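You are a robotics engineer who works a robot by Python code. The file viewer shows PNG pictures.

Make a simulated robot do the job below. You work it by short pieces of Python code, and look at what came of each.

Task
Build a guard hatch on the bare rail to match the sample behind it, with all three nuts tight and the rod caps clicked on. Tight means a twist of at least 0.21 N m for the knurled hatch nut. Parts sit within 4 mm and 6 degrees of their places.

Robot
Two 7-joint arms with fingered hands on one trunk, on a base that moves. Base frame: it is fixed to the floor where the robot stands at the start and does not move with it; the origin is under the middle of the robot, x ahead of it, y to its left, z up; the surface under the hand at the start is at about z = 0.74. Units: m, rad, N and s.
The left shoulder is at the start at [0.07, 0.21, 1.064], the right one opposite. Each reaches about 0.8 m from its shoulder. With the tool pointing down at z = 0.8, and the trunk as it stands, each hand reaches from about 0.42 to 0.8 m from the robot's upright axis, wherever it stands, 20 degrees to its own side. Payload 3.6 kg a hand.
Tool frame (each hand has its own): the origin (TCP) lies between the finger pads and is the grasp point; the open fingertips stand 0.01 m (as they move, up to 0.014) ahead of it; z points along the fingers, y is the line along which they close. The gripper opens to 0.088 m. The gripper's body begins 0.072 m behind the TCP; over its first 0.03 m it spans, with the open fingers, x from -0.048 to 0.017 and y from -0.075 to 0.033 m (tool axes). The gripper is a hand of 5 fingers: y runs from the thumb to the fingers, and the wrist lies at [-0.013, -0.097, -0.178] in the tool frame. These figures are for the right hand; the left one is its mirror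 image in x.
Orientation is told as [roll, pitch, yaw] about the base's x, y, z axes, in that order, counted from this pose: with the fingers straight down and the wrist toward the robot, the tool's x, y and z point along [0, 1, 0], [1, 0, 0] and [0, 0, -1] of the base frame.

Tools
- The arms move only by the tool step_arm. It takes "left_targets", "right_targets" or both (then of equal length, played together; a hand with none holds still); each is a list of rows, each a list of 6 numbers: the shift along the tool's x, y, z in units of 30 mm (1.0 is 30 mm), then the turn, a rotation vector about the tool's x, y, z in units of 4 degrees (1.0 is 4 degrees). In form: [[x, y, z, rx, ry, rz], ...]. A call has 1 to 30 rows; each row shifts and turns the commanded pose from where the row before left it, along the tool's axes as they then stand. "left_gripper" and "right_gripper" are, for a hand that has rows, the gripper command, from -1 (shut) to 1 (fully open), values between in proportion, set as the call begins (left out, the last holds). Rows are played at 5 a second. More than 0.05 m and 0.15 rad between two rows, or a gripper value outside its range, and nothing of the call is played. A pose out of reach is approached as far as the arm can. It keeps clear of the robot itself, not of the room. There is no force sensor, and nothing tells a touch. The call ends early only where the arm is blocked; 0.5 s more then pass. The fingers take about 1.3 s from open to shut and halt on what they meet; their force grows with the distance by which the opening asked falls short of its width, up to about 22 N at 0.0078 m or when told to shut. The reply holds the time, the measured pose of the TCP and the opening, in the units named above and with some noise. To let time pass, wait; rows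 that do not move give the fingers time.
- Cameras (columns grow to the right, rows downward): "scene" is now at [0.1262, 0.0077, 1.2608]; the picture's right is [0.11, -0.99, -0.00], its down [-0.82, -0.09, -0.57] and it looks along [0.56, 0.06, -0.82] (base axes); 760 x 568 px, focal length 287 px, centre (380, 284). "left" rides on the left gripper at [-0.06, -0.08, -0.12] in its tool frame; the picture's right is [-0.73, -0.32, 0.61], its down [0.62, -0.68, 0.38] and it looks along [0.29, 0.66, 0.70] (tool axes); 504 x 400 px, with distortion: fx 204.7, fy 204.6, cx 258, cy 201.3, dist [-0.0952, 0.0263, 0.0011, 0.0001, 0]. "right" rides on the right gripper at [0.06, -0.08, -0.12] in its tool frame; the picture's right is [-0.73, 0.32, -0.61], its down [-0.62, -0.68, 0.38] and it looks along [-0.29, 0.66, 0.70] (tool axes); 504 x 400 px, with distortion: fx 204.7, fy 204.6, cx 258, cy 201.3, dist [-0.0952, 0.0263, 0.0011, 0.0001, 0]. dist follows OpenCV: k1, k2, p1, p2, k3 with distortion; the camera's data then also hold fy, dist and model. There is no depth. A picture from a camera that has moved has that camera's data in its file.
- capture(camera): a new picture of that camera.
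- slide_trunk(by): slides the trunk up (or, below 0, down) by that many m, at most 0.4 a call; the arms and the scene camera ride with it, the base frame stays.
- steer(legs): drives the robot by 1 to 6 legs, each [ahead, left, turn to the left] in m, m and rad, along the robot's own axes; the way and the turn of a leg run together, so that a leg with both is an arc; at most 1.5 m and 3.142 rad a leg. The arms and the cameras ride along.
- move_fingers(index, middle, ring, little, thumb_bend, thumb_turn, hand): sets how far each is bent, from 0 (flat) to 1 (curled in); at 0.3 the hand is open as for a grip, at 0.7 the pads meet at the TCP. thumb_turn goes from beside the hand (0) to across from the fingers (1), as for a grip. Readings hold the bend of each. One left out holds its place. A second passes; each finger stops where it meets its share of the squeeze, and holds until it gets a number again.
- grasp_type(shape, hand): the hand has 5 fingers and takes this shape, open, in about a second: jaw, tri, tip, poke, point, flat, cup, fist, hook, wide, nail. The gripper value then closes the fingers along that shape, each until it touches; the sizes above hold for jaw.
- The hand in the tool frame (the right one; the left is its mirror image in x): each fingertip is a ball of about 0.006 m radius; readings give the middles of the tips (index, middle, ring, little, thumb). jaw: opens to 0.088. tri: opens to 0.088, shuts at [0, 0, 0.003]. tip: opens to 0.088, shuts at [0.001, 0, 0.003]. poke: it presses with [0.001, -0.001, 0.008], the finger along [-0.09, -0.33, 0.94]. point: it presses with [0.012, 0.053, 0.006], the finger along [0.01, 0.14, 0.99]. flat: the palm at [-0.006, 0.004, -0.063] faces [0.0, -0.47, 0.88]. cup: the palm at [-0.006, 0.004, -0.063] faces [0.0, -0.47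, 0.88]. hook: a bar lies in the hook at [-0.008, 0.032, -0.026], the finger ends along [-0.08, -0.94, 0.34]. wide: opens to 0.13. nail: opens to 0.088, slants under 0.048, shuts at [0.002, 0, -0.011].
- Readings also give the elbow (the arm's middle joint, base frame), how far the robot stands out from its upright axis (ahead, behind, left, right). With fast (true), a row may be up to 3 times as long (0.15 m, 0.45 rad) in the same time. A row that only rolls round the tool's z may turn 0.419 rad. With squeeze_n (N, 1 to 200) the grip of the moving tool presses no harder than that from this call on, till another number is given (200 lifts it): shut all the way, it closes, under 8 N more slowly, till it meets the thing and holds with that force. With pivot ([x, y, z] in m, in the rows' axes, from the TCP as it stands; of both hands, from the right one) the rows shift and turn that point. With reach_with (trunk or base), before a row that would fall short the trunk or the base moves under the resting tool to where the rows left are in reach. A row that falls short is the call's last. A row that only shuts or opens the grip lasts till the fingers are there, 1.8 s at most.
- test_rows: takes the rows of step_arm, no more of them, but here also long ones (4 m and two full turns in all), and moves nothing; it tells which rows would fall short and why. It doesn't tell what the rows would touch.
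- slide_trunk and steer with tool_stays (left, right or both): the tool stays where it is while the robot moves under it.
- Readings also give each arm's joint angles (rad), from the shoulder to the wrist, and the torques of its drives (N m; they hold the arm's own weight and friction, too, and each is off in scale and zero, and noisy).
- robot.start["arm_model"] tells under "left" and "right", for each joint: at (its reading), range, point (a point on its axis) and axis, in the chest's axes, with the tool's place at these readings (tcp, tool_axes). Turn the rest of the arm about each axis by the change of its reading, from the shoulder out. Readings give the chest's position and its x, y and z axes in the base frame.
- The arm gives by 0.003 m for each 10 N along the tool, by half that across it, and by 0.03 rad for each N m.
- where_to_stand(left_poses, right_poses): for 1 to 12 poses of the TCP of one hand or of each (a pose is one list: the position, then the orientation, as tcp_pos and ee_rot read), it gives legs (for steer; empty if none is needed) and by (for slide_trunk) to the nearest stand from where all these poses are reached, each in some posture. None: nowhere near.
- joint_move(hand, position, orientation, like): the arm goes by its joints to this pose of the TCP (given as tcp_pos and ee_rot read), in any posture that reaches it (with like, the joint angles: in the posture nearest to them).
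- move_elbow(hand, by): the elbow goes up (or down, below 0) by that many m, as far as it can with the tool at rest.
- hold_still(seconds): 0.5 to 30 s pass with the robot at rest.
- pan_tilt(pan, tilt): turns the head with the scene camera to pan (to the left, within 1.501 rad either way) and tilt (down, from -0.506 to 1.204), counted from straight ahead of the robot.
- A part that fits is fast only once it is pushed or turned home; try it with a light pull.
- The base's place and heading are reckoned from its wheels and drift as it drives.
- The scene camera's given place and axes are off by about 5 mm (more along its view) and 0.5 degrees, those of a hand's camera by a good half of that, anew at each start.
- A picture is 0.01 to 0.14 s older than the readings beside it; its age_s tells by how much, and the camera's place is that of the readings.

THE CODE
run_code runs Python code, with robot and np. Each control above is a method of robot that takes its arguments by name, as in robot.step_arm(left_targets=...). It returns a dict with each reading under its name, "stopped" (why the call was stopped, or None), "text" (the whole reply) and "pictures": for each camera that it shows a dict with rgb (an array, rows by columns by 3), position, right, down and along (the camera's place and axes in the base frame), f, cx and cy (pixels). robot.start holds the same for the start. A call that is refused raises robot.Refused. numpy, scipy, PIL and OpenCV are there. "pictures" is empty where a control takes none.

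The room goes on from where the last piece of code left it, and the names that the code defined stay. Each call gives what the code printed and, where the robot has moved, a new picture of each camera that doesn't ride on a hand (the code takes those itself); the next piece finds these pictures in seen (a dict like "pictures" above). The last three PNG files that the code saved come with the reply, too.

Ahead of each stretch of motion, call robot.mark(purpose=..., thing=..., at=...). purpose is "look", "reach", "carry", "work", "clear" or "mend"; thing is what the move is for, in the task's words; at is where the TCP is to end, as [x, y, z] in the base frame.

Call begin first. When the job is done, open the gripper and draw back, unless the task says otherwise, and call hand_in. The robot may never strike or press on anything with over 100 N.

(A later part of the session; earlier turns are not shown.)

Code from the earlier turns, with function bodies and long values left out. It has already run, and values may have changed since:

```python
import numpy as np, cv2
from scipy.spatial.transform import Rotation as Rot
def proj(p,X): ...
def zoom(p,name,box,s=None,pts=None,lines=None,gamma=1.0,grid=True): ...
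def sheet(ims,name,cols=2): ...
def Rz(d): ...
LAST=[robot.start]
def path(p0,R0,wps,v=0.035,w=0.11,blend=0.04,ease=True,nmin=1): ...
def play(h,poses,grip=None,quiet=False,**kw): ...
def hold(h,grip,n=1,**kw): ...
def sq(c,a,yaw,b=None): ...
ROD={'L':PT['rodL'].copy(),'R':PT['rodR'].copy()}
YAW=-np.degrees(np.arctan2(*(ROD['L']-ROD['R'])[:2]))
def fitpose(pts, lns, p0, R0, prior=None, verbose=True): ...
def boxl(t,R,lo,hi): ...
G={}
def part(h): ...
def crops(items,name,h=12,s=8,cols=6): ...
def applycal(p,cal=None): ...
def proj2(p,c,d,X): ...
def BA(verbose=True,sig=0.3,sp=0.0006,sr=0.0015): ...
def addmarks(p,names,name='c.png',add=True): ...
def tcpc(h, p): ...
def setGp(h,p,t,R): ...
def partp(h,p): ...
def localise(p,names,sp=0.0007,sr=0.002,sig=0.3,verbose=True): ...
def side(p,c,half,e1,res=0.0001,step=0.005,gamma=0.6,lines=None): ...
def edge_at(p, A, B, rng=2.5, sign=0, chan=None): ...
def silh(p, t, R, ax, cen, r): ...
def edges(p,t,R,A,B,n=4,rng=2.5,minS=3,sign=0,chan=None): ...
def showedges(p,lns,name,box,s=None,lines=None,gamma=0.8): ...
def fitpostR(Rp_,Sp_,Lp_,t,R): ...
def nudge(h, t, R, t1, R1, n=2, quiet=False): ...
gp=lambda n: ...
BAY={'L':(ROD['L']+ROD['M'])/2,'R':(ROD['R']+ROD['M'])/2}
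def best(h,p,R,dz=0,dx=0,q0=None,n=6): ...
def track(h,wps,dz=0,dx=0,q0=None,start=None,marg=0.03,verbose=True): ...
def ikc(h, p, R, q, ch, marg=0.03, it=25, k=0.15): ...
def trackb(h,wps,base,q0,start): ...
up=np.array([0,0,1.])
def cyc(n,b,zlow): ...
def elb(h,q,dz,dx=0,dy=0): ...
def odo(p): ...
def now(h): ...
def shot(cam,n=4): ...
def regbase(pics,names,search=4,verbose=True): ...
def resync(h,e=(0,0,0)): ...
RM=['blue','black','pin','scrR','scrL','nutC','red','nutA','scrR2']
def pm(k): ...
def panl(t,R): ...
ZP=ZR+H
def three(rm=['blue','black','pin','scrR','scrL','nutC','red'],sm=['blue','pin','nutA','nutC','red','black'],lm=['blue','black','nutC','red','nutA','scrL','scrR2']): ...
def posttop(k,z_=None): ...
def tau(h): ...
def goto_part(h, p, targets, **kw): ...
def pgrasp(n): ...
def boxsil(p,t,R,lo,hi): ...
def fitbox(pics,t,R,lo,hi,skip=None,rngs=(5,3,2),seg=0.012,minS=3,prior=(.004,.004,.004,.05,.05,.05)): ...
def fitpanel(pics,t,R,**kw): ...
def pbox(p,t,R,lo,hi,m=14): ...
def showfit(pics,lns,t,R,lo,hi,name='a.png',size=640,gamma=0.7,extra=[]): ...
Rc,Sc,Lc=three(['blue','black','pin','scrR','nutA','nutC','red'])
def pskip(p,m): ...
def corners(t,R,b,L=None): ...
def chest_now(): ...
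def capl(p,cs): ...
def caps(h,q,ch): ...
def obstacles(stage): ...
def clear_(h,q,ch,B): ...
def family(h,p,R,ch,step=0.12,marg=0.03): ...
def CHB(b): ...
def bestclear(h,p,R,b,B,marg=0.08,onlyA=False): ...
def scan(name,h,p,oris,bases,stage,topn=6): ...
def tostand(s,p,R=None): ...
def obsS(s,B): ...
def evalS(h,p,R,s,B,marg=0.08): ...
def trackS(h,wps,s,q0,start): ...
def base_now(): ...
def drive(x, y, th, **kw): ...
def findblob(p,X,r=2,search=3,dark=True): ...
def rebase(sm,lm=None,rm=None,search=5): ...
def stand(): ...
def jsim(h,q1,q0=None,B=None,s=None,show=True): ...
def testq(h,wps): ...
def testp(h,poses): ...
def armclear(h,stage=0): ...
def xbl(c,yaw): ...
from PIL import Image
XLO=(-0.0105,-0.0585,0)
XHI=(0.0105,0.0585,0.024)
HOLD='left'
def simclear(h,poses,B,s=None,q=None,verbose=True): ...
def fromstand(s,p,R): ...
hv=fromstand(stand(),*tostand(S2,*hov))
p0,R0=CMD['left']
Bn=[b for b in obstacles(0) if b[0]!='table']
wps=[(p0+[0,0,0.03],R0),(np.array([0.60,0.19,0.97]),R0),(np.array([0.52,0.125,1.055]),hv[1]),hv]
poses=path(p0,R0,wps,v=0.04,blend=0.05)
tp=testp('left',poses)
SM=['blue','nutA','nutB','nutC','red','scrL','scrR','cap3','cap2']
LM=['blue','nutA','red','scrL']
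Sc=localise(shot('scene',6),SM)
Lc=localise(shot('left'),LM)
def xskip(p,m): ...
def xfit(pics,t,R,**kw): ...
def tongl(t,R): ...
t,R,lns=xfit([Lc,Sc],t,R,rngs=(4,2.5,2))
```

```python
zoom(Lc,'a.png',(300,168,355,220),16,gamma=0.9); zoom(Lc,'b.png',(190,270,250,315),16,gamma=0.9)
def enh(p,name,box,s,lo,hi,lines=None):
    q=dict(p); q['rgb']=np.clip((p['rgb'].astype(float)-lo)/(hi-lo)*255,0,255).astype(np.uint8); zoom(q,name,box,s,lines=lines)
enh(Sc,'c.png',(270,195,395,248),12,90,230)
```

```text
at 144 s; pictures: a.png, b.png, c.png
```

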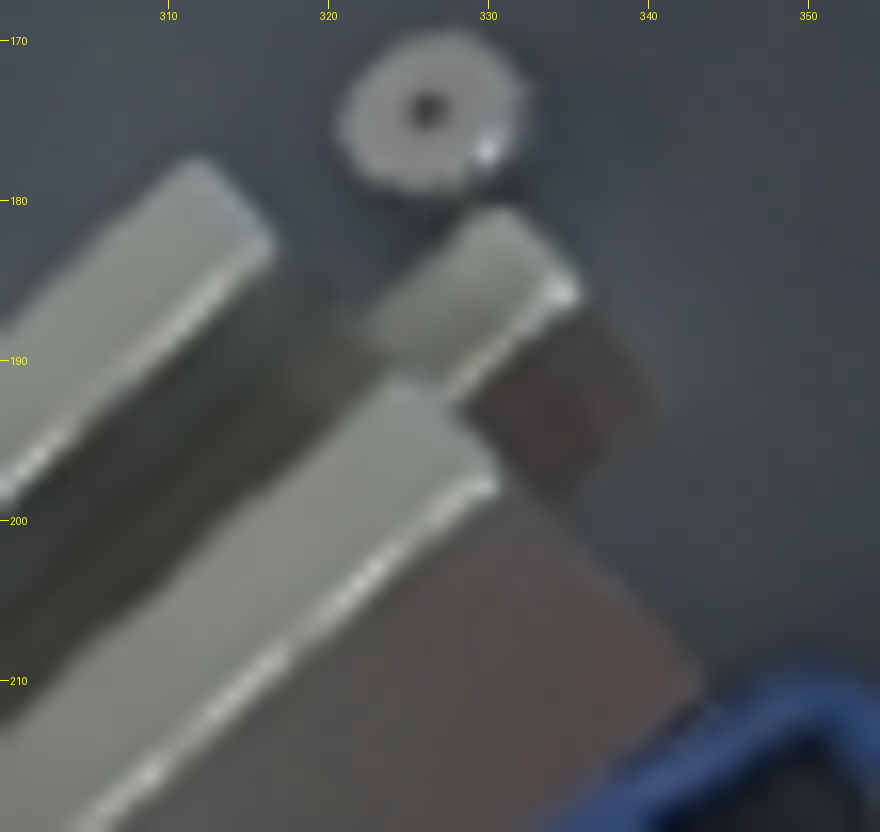

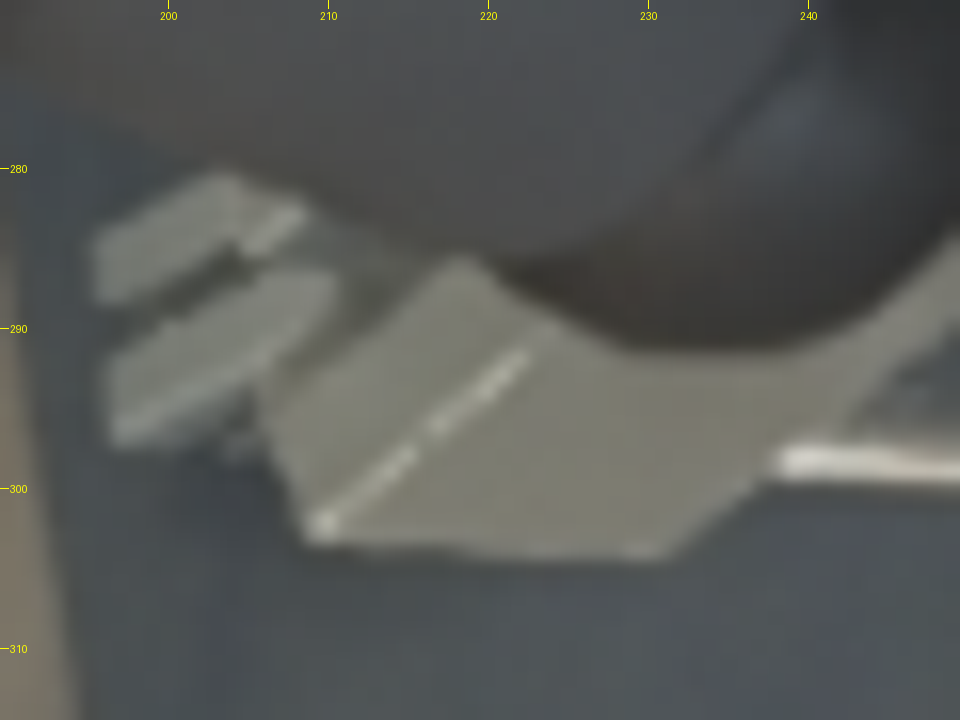

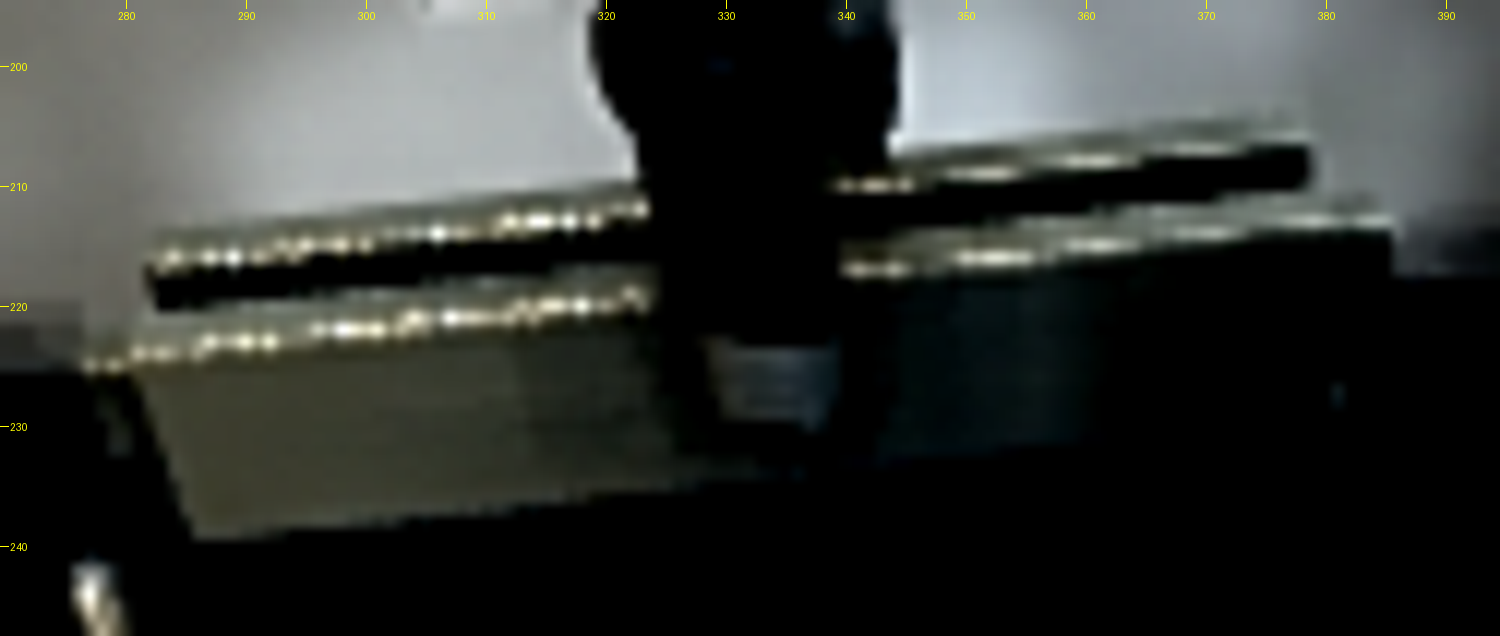

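```python
from scipy.ndimage import map_coordinates
def ridge(p,t,R,A,B,n=4,rng=2.0,minS=10):
    A=np.array(A,float);B=np.array(B,float);out=[]; g=p['rgb'].astype(float).mean(2)
    for i in range(n):
        a=A+(B-A)*i/n;b=A+(B-A)*(i+1)/n; q=proj(p,np.array([t+R@(a+(b-a)*s) for s in np.linspace(0,1,15)])); u=q[-1]-q[0]; u/=np.linalg.norm(u); nn=np.array([-u[1],u[0]])
        o=np.arange(-rng-1.5,rng+1.51,0.1); pr=np.array([map_coordinates(g,[(q+k*nn)[:,1],(q+k*nn)[:,0]],order=3,mode='nearest',prefilter=True).mean() for k in o]) if False else None
        x0,y0=np.floor(q.min(0)-10).astype(int); x1,y1=np.ceil(q.max(0)+10).astype(int); sub=g[max(y0,0):y1,max(x0,0):x1]; Q=q[None]+o[:,None,None]*nn-[max(x0,0),max(y0,0)]
        pr=map_coordinates(sub,[Q[...,1],Q[...,0]],order=3,mode='nearest').mean(1)
        sc=pr[15:-15]-np.maximum(pr[:-30],pr[30:]); j=int(np.argmax(np.where(sc>minS,pr[15:-15],-1)))
        if sc[j]>minS: out.append((p,a,b,q[7]+o[15+j]*nn))
    return out
def xpts(W=0.021,H=0.024,L=0.117):
    return [(Lc,(W/2,-L/2,H),(311.7,176.6)),(Lc,(.0045,-L/2,H),(317.2,183)),(Lc,(-.0045,-L/2,H),(324.7,190.3)),(Lc,(-W/2,-L/2,H),(331,197.7)),(Lc,(-W/2,-L/2,0),(343.8,210.3)),
    (Lc,(-W/2,L/2,H),(208.8,303.5)),(Lc,(-W/2,L/2,0),(231,304.5)),(Lc,(-.0045,L/2,H),(205.3,294.5)),
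    (Sc,(-W/2,L/2,H),(280.4,224.4)),(Sc,(-W/2,L/2,0),(285.8,239.7)),(Sc,(.0045,L/2,H),(281.5,216.5)),(Sc,(.0045,-L/2,H),(378.6,206.2))]
t0=np.array([0.431,0.0985,1.044]); R0=Rz(0.5)
for W,H in [(0.021,0.024),(0.02,0.024)]:
    t,R=fitpose(xpts(W,H),[],t0,R0)
    ln=[]
    for p in (Sc,):
        for sg in (-1,1):
            ln+=ridge(p,t,R,(-W/2,sg*0.018,H),(-W/2,sg*0.055,H),3)+ridge(p,t,R,(.0045,sg*0.018,H),(.0045,sg*0.055,H),3)+edges(p,t,R,(-W/2,sg*0.018,0),(-W/2,sg*0.055,0),3,rng=2)
    ln+=ridge(Lc,t,R,(-W/2,-0.012,H),(-W/2,-0.055,H),3)+ridge(Lc,t,R,(.0045,-0.012,H),(.0045,-0.055,H),3)+edges(Lc,t,R,(W/2,-0.02,H),(W/2,-0.055,H),3,rng=2)
    t,R=fitpose(xpts(W,H),ln,t,R)
showfit([Lc,Sc],ln,t,R,XLO,XHI,size=800,extra=tongl(t,R))
```

```text
pose [0.4314 0.0977 1.0445] rpy [-1.61  0.07 -0.93] sd [0.4 0.2 0.4] [0.39 0.72 0.29] 
 res [-0.3  0.5 -0.7 -0.6  0.2  0.8 -0.1 -0.4  0.1  0.4 -0.9 -0.  -0.2 -0.6  0.9  1.6  0.6 -0.5  0.9  0.2  0.8 -0.2  0.5  0.4]
pose [0.4306 0.0975 1.0452] rpy [-2.34  0.99 -1.42] sd [0.3 0.1 0.2] [0.26 0.54 0.23] 
 res [-0.4  0.2 -0.8 -0.8 -0.1  0.7 -0.4 -0.4  0.7  0.6 -1.2 -0.  -0.1 -0.3  0.7  1.5  0.5 -0.6  1.   0.2  0.8 -0.2  0.6 -0.2 -0.1 -0.3 -0.5 -0.1 -0.3 -0.3 -0.5
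 -0.3 -0.3 -0.  -0.1 -0.1 -0.1 -0.  -0.  -0.   0.   0.1 -0.1 -0.3 -0.6  0.4  0.2  0.1  0.3  0.3  0.3]
pose [0.4307 0.0976 1.045 ] rpy [-1.99  0.08 -1.06] sd [0.3 0.2 0.4] [0.38 0.76 0.29] 
 res [ 0.1  1.  -0.6 -0.5  0.3  1.  -0.5 -0.6  0.   0.1 -1.   0.  -0.3 -0.6  0.9  2.2  0.5 -0.5  0.9  0.1  0.7  0.   0.6  0.2]
pose [0.4305 0.0975 1.0455] rpy [-2.46  0.13 -1.29] sd [0.3 0.1 0.2] [0.25 0.52 0.22] 
 res [-0.1  0.7 -0.9 -0.7  0.   0.9 -0.7 -0.7  0.2 -0.  -1.1  0.1 -0.2 -0.7  0.8  2.2  0.4 -0.6  1.1  0.1  0.7 -0.   0.6 -0.3  0.1 -0.2 -0.3 -0.  -0.2 -0.2 -0.2
 -0.   0.1 -0.1 -0.  -0.1 -0.1  0.1  0.  -0.2 -0.1 -0.   0.1 -0.  -0.3  0.1  0.1  0.  -0.3 -0.3 -0.3]
at 144 s; pictures: a.png
```

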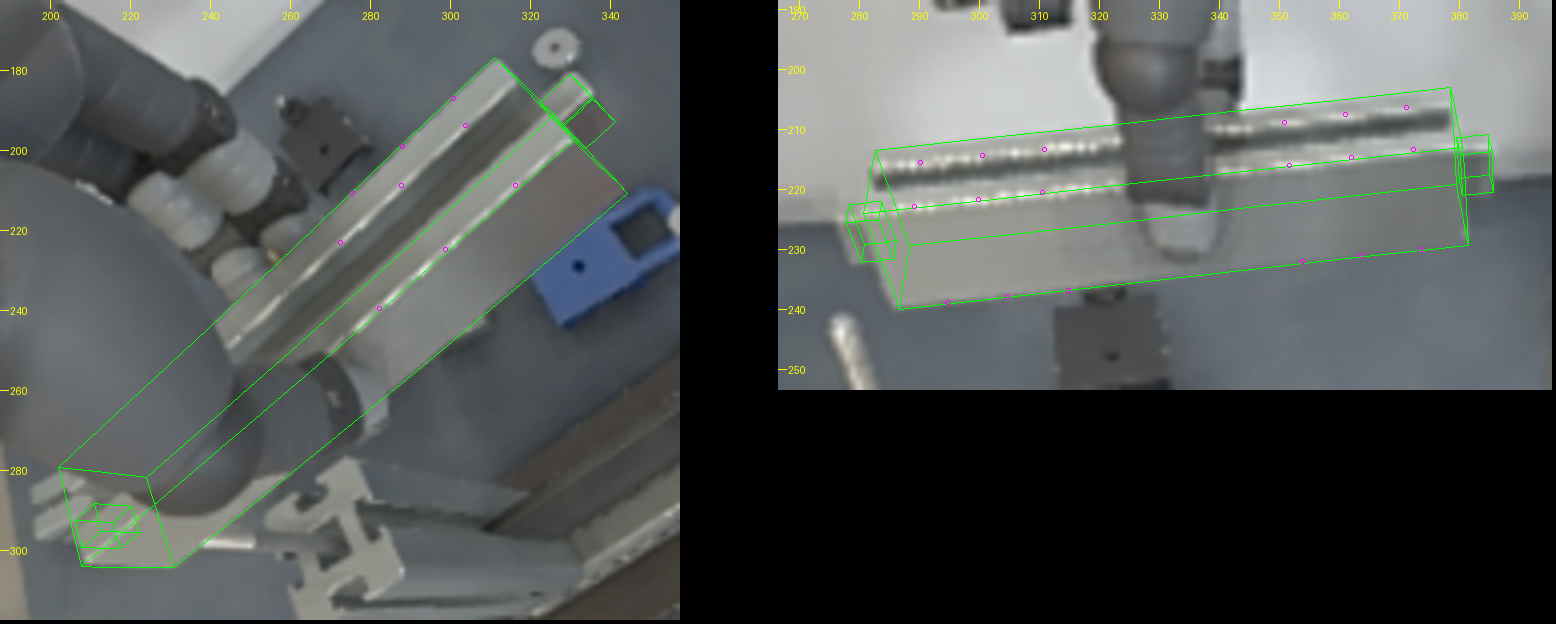

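```python
t=np.array([0.4306,0.0977,1.0452]); R=Rot.from_euler('xyz',[-2.3,0.5,-1.35],degrees=True).as_matrix()
setGp('left',Lc,t,R)
bl=np.array([*BAY['L'][:2],0])
goto_part('left',Lc,[(bl+up(1.0),Rz(YAW)),(bl+up(ZP+0.007),Rz(YAW))] if callable(up) else [(bl+[0,0,1.0],Rz(YAW)),(bl+[0,0,ZP+0.007],Rz(YAW))],v=0.025)
SM=['nutA','nutB','nutC','red','scrR','blue']; LM=['blue','nutA','red','nutC','black']
Sc=localise(shot('scene',6),SM); Lc=localise(shot('left'),LM)
t,R=partp('left',Lc)
def xfit2(pics,t,R,W=0.0205,H=0.024,L=0.118,it=2,prior=(.003,.003,.003,.05,.03,.05)):
    t0,R0=t,R
    for k in range(it):
        ln=[]; rg=2.0 if k==0 else 1.5
        for p in pics:
            own=p['cam']==HOLD; o=R.T@(p['position']-t)
            for sg in (-1,1):
                if own and sg==(1 if HOLD=='left' else -1):
                    ln+=ridge(p,t,R,(-W/2,sg*0.05,H),(-W/2,sg*0.057,H),1,rng=rg)+edges(p,t,R,(-W/2,sg*0.048,0),(-W/2,sg*0.057,0),1,rng=rg)+edges(p,t,R,(-W/2,sg*L/2,0.003),(-W/2,sg*L/2,0.021),1,rng=rg)
                    continue
                ln+=ridge(p,t,R,(-W/2+.0003,sg*0.018,H),(-W/2+.0003,sg*0.055,H),3,rng=rg)+ridge(p,t,R,(.0042,sg*0.018,H),(.0042,sg*0.055,H),3,rng=rg)+edges(p,t,R,(-W/2,sg*0.018,0),(-W/2,sg*0.055,0),3,rng=rg)+edges(p,t,R,(W/2,sg*0.02,H),(W/2,sg*0.055,H),3,rng=rg,minS=6)
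                if sg*o[1]<L/2: ln+=edges(p,t,R,(-W/2,sg*L/2,0.002),(-W/2,sg*L/2,0.022),2,rng=rg)
                if own: ln+=edges(p,t,R,(.005,sg*L/2,H),(.0095,sg*L/2,H),1,rng=rg)
        t,R=fitpose([],ln,t,R,prior=prior,verbose=k==it-1)
    return t,R,ln
t,R,ln=xfit2([Lc,Sc],t,R)
showfit([Lc,Sc],ln,t,R,(-.01025,-.059,0),(.01025,.059,.024),size=800,extra=tongl(t,R)+posttop('L')+posttop('M'))
print(bl)
```

```text
left t=145.3 stop: None p [0.4422 0.0921 0.9721] err mm [-6.4  2.5 -1.2] rot err deg [-0.27  0.27  0.05] w 0.0124 bend [0.66, 0.63, 1.0, 1.0, 0.6, 1.0]
    q [2.363, 0.325, -2.042, 2.114, 1.466, -1.108, 1.689] tau [10.55, 1.25, 4.71, -3.95, -0.46, -0.14, 0.1] elbow [0.2922, 0.3762, 1.2645] chest z 1.0626
loc scene 6 [ 0.1 -0.3  0.1] [-0.05 -0.05 -0.03] res [0.4 0.3 0.1 0.1 1.1 0.2]
loc left 2 [0.2 0.1 0.2] [ 0.02 -0.08  0.  ] res [0.1 0.1]
part [0.4376 0.0931 0.9572] [-0.33  0.17 -2.38]
pose [0.4393 0.0949 0.9534] rpy [ 3.55  0.22 -2.25] sd [0.7 0.3 0.8] [0.82 1.16 0.66] 
 res [-0.1  0.5  0.2  1.2 -0.9 -0.1 -0.  -0.4 -0.   0.2 -0.7 -0.3 -0.1 -0.1  0.4 -0.8  0.2 -0.9 -0.6  1.1 -1.  -0.4  0.3  0.5  0.6  0.   0.1 -0.1  0.2 -0.   0. ]
Traceback (most recent call last):
  File "code95", line 24, in <module>
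    showfit([Lc,Sc],ln,t,R,(-.01025,-.059,0),(.01025,.059,.024),size=800,extra=tongl(t,R)+posttop('L')+posttop('M'))
                                                                               ~~~~~~~~~~^~~~~~~~~~~~~
TypeError: can only concatenate list (not "tuple") to list
at 145 s; pictures: scene
```

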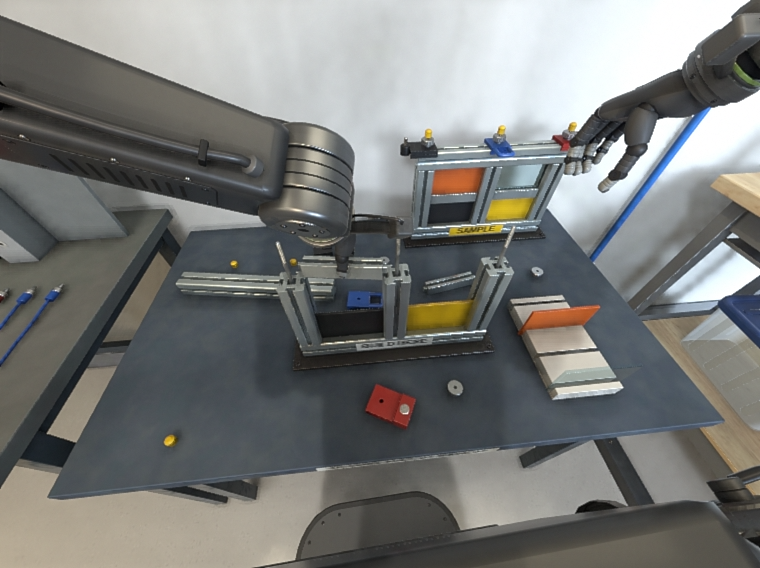

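```python
XL2,XH2=(-.01025,-.059,0),(.01025,.059,.024)
showfit([Lc,Sc],ln,t,R,XL2,XH2,size=800,extra=tongl(t,R)+[sq(np.array([*ROD[k][:2],ZP]),0.04,YAW) for k in 'LM'])
zoom(Lc,'b.png',(180,150,400,340),6,gamma=0.8)
zoom(Sc,'c.png',(270,235,420,300),10,gamma=0.8)
```

```text
at 145 s; pictures: a.png, b.png, c.png
```

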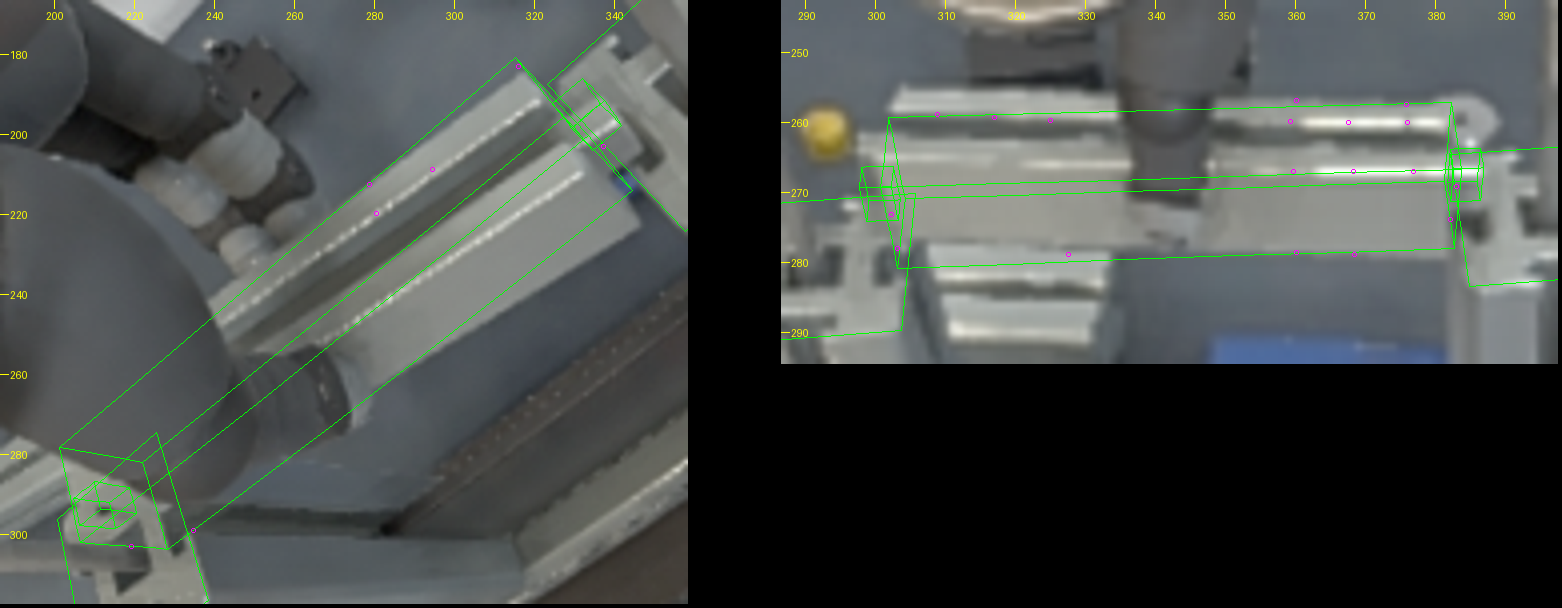

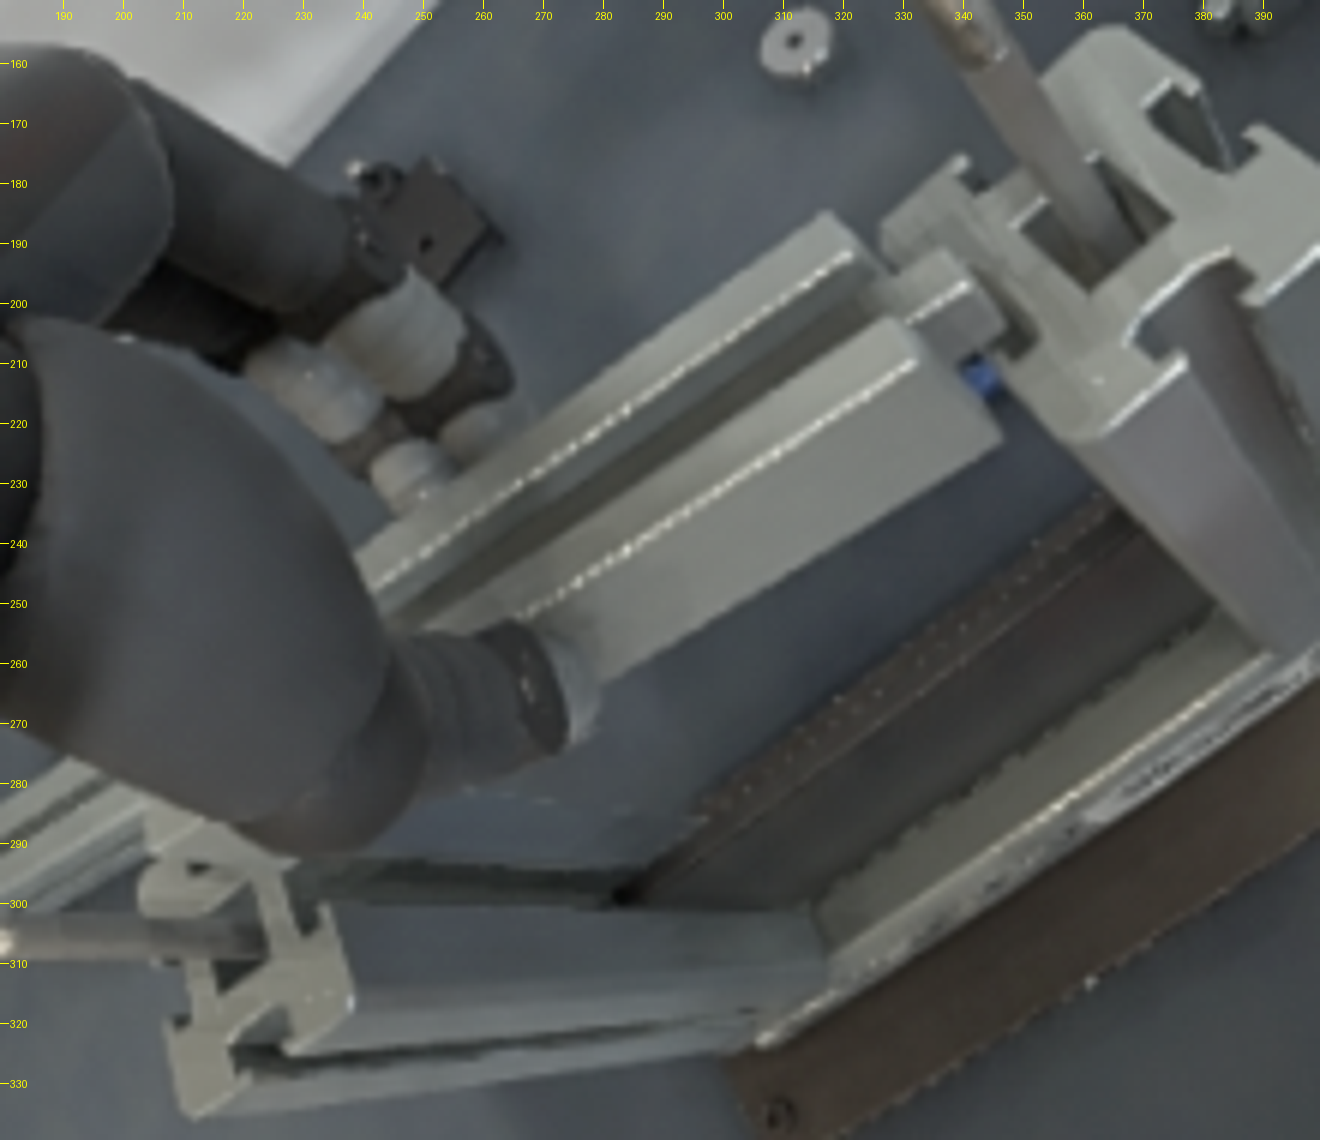

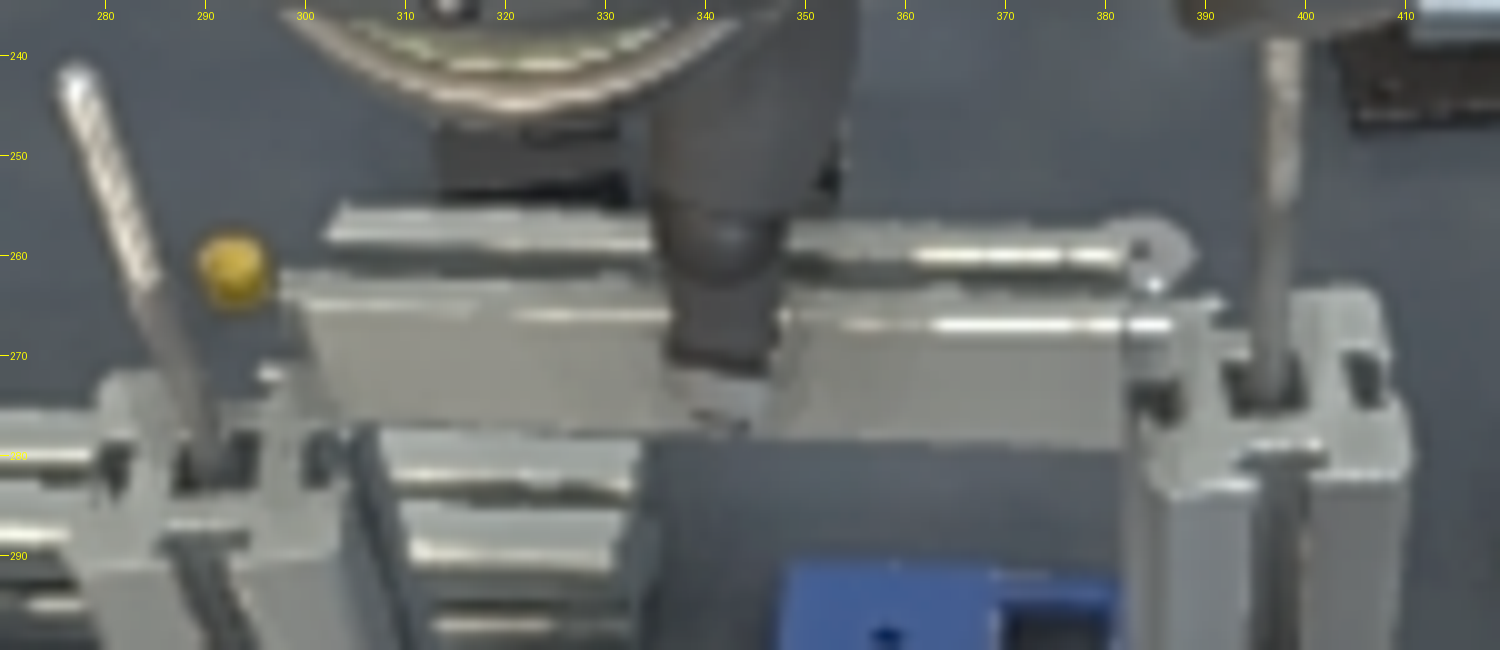

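```python
W,H_,L_=0.0205,0.024,0.118
P=[(Lc,(W/2,-L_/2,H_),(317.2,184.3)),(Lc,(.004,-L_/2,H_),(322,192)),(Lc,(-.004,-L_/2,H_),(328.3,202)),(Lc,(-W/2,-L_/2,H_),(332.3,209.8)),(Lc,(-W/2,-L_/2,0),(346.5,222.5)),(Lc,(-W/2,L_/2,H_),(204.5,292.5)),
(Sc,(W/2,L_/2,H_),(303.3,254.7)),(Sc,(.004,L_/2,H_),(302,258.3)),(Sc,(-W/2,L_/2,H_),(300,265)),(Sc,(-W/2,L_/2,0),(302.5,277)),(Sc,(-W/2,-L_/2,0),(382,279.5)),(Sc,(-W/2,-L_/2,H_),(382,267))]
t,R=fitpose(P,[],t,R)
t,R,ln=xfit2([Lc,Sc],t,R)
showfit([Lc,Sc],ln,t,R,XL2,XH2,size=800,extra=tongl(t,R)+[sq(np.array([*ROD[k][:2],ZP]),0.04,YAW) for k in 'LM'])
r=LAST[0]; print(r['left_fingertips'],r['left_bend'])
Gold=G['left']; setGp('left',Lc,t,R); print(Gold,G['left'])
```

```text
pose [0.4396 0.0948 0.9561] rpy [ -0.64   0.82 -11.17] sd [0.5 0.2 0.6] [0.43 0.8  0.28] 
 res [ 0.2  0.6 -0.2 -0.  -0.5 -0.3  0.5  0.1  0.4 -0.3 -1.1 -0.4 -0.3  1.   0.   0.2 -0.3  0.3  0.8 -0.2 -0.1 -0.4 -0.3  0.5]
pose [0.4383 0.0942 0.9574] rpy [ -0.42   1.91 -11.01] sd [0.3 0.3 0.4] [0.48 0.48 0.3 ] 
 res [ 0.2  0.1  0.1 -0.2 -0.4 -0.4  0.1  0.1  0.1 -0.  -0.2 -0.2 -0.  -0.  -0.6  0.6  0.6  0.4  0.1  0.1  0.  -0.2  0.3  0.2  0.4 -0.  -0.5 -0.1  0.8  1.1  1.
 -1.2 -0.7 -0.7  0.5  0.5  0.3 -0.  -0.3 -0.  -0.   0.  -0.  -0.  -0. ]
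[[-0.0054, 0.0113, 0.0024], [0.0056, 0.0116, 0.0038], [0.0207, -0.004, -0.055], [0.0309, -0.0052, -0.0592], [0.0021, -0.0177, 0.0013]] [0.66, 0.63, 1.0, 1.0, 0.6, 1.0]
(array([-0.0001, -0.005 ,  0.0153]), array([[ 0.0548,  0.9978,  0.0369],
       [ 0.9985, -0.0548, -0.0017],
       [ 0.0003,  0.037 , -0.9993]])) (array([ 0.0011, -0.0045,  0.0151]), array([[-0.0964,  0.9947,  0.0352],
       [ 0.995 ,  0.0954,  0.0295],
       [ 0.026 ,  0.0378, -0.9989]]))
at 145 s; pictures: a.png
```

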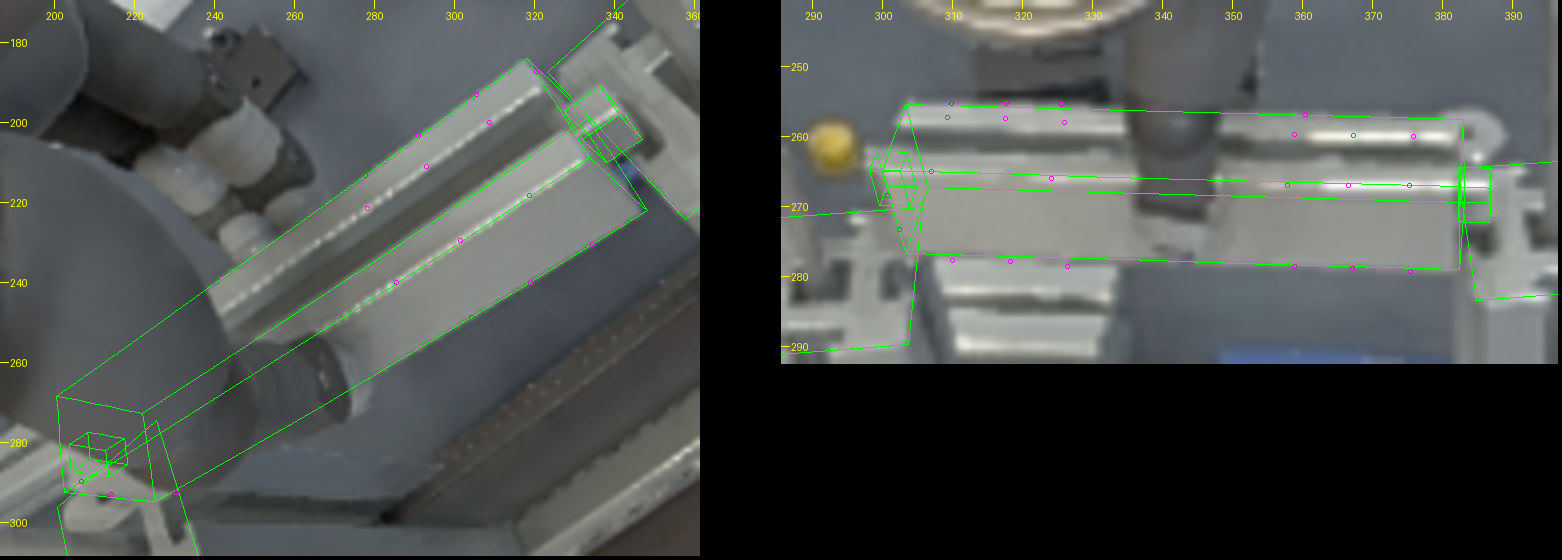

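```python
t=np.array([0.4387,0.0944,0.957]); R=Rot.from_euler('xyz',[-0.5,1.3,-11.05],degrees=True).as_matrix(); setGp('left',Lc,t,R)
goto_part('left',Lc,[(bl+[0,0,ZP+0.004],Rz(YAW))],v=0.008,w=0.05)
def xlook(cams=('left','scene'),gam=0.7):
    global Lc,Sc,Rc
    pics=[]
    for c_ in cams:
        if c_=='scene': Sc=localise(shot('scene',6),SM,verbose=False); pics.append(Sc)
        if c_=='left': Lc=localise(shot('left'),LM,verbose=False); pics.append(Lc)
        if c_=='right': Rc=localise(shot('right'),RM,verbose=False); pics.append(Rc)
    t,R=partp(HOLD,pics[0]); t,R,ln=xfit2(pics,t,R)
    showfit(pics,ln,t,R,XL2,XH2,size=800,gamma=gam,extra=tongl(t,R)+[sq(np.array([*ROD[k][:2],ZP]),0.04,YAW) for k in 'LMR'])
    r=LAST[0]; print(r[HOLD+'_fingertips'],r[HOLD+'_bend'])
    return t,R
t,R=xlook()
```

```text
left t=146.7 stop: None p [0.4407 0.0924 0.9689] err mm [-6.7  2.9 -1.5] rot err deg [-0.12 -0.04 -0.2 ] w 0.0133 bend [0.66, 0.65, 1.0, 1.0, 0.59, 1.0]
    q [2.375, 0.264, -2.046, 2.108, 1.475, -1.19, 1.854] tau [11.24, 1.56, 4.52, -4.01, -0.38, -0.26, 0.1] elbow [0.2942, 0.3553, 1.2746] chest z 1.0626
part [0.4374 0.0946 0.9537] [ 0.19 -0.32 -2.71]
pose [0.4347 0.0928 0.9516] rpy [-1.91  8.75 -2.88] sd [1.1 0.4 1. ] [1.08 1.35 1.14] 
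 res [-0.4  0.6  0.1 -0.7 -1.1  0.7  0.2 -0.2  0.3 -0.2 -1.3 -1.5  0.6  0.2  0.3 -0.7 -0.4  1.   0.4  0.  -0.3 -0.  -0.3  0.   0.1  0.2  0.8  0.2]
[[-0.0074, 0.0113, 0.004], [0.0057, 0.0111, 0.0022], [0.0207, -0.004, -0.055], [0.0309, -0.0052, -0.0592], [-0.002, -0.0173, 0.0023]] [0.66, 0.65, 1.0, 1.0, 0.59, 1.0]
at 147 s; pictures: scene, a.png
```

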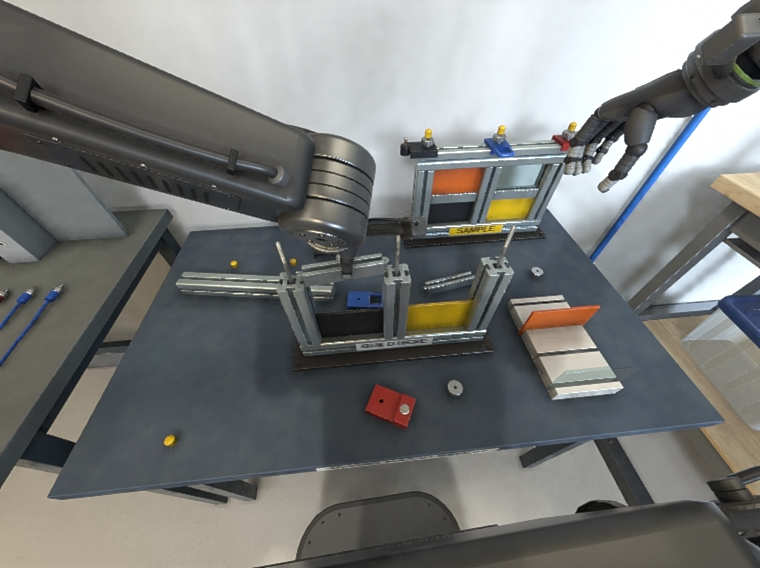

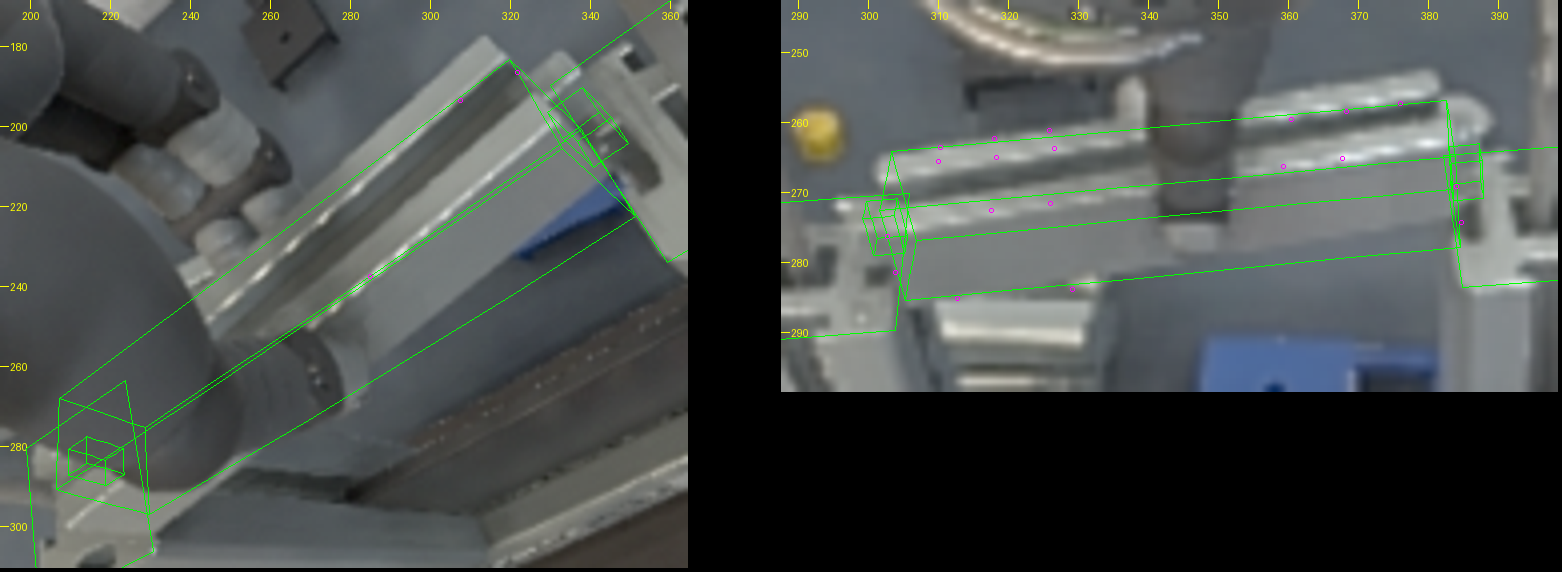

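```python
ims=[]
for i in range(4):
    r=robot.hold_still(seconds=0.5); LAST[0]=r
    p=robot.capture(camera='left')['pictures']['left']
    print(r['time_s'],r['left_width'],r['left_fingertips'][:2],r['left_fingertips'][4],r['left_bend'])
    ims.append(Image.fromarray(p['rgb']).crop((190,160,370,320)).resize((540,480),Image.BICUBIC))
sheet(ims,'a.png',2)
```

```text
147.2 0.0132 [[-0.0074, 0.0113, 0.004], [0.0057, 0.0111, 0.0022]] [-0.002, -0.0173, 0.0023] [0.66, 0.65, 1.0, 1.0, 0.59, 1.0]
147.7 0.0132 [[-0.0074, 0.0113, 0.004], [0.0057, 0.0111, 0.0022]] [-0.002, -0.0173, 0.0023] [0.66, 0.65, 1.0, 1.0, 0.59, 1.0]
148.2 0.0119 [[-0.0079, 0.0111, 0.0025], [0.0032, 0.0111, 0.0044]] [-0.0009, -0.0175, 0.0019] [0.66, 0.64, 1.0, 1.0, 0.59, 1.0]
148.8 0.0123 [[-0.0079, 0.0111, 0.0025], [0.0072, 0.012, 0.0044]] [-0.0003, -0.0171, 0.0019] [0.65, 0.64, 1.0, 1.0, 0.59, 1.0]
at 149 s; pictures: scene, a.png
```

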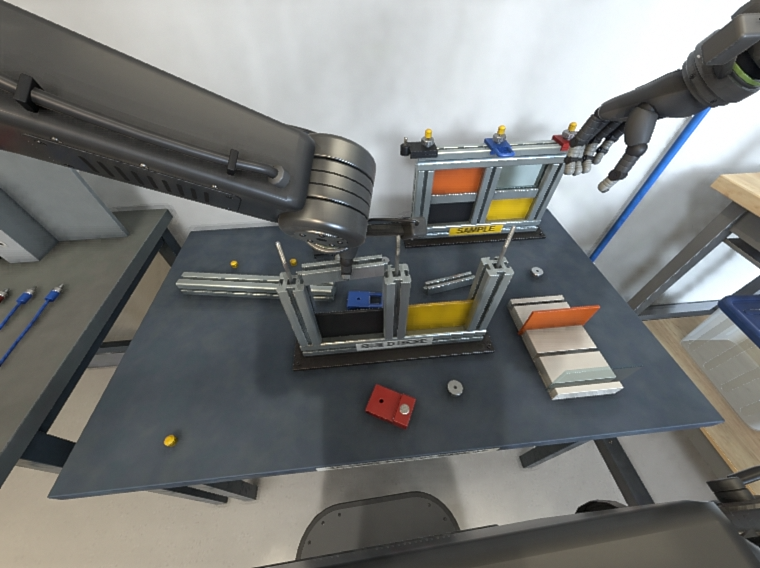

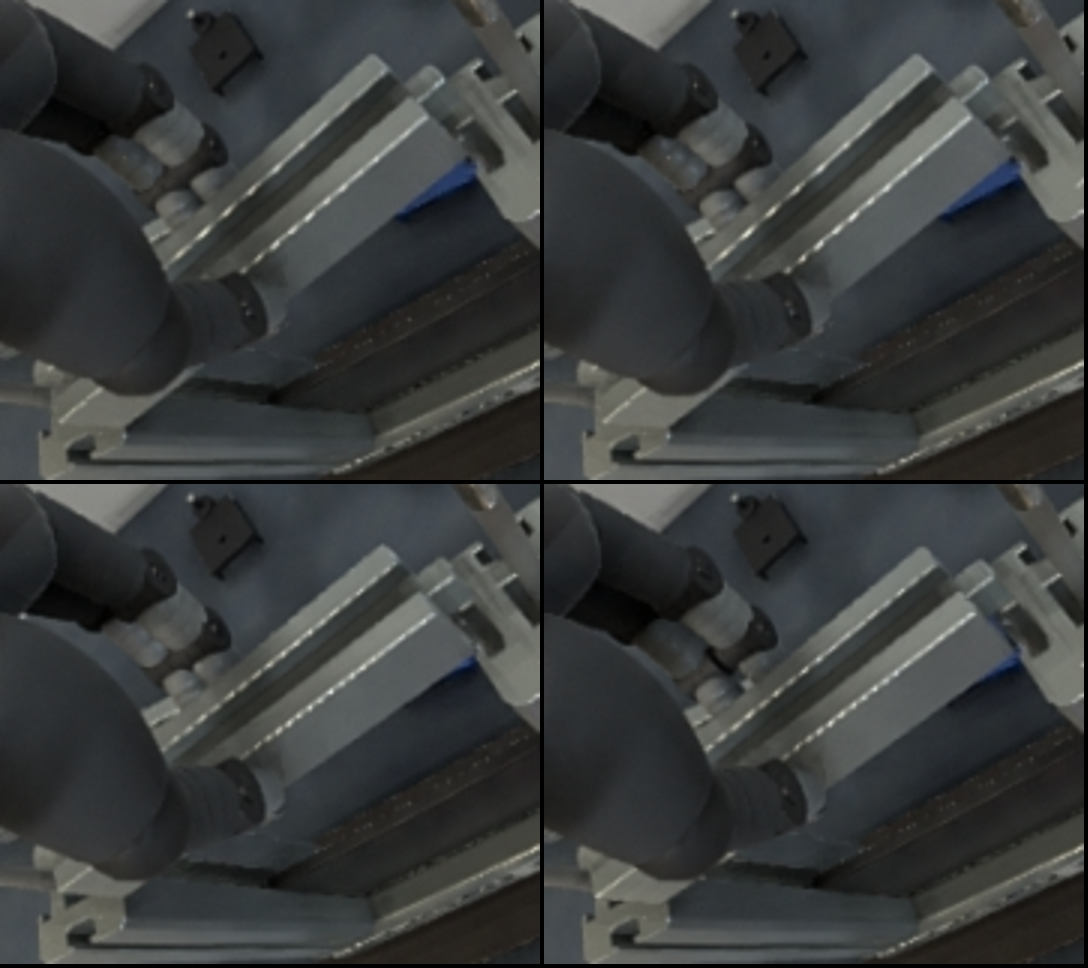

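```python
r=hold('left',None,squeeze_n=10)
print(r['left_fingertips'])
ims=[]
for i in range(4):
    r=robot.hold_still(seconds=0.5); LAST[0]=r
    p=robot.capture(camera='left')['pictures']['left']
    print(r['time_s'],r['left_width'],r['left_fingertips'][:2],r['left_fingertips'][4],r['left_bend'])
    ims.append(Image.fromarray(p['rgb']).crop((190,160,370,320)).resize((540,480),Image.BICUBIC))
sheet(ims,'a.png',2)
```

```text
left t=149.6 stop: None p [0.4405 0.0924 0.9688] err mm [-6.9  2.8 -1.6] rot err deg [-0.13 -0.04 -0.22] w 0.0141 bend [0.64, 0.64, 1.0, 1.0, 0.6, 1.0]
    q [2.375, 0.264, -2.046, 2.108, 1.475, -1.19, 1.854] tau [10.67, 1.88, 4.42, -3.99, -0.43, -0.22, 0.1] elbow [0.2942, 0.3553, 1.2746] chest z 1.0626
[[-0.0083, 0.0123, 0.0037], [0.0077, 0.0117, 0.0042], [0.0207, -0.004, -0.055], [0.0309, -0.0052, -0.0592], [-0.0011, -0.0181, 0.0023]]
150.1 0.0152 [[-0.0083, 0.0123, 0.0037], [0.0075, 0.0116, 0.0036]] [-0.0011, -0.0181, 0.0023] [0.64, 0.64, 1.0, 1.0, 0.6, 1.0]
150.6 0.0154 [[-0.0083, 0.0123, 0.0037], [0.0075, 0.0116, 0.0036]] [-0.0011, -0.0181, 0.0023] [0.64, 0.64, 1.0, 1.0, 0.6, 1.0]
151.1 0.0154 [[-0.0083, 0.0123, 0.0037], [0.0075, 0.0116, 0.0036]] [-0.0011, -0.0181, 0.0023] [0.64, 0.64, 1.0, 1.0, 0.6, 1.0]
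151.6 0.0142 [[-0.0083, 0.0123, 0.0037], [0.0075, 0.0116, 0.0036]] [0.0, -0.0179, 0.0029] [0.64, 0.63, 1.0, 1.0, 0.61, 1.0]
at 152 s; pictures: scene, a.png
```

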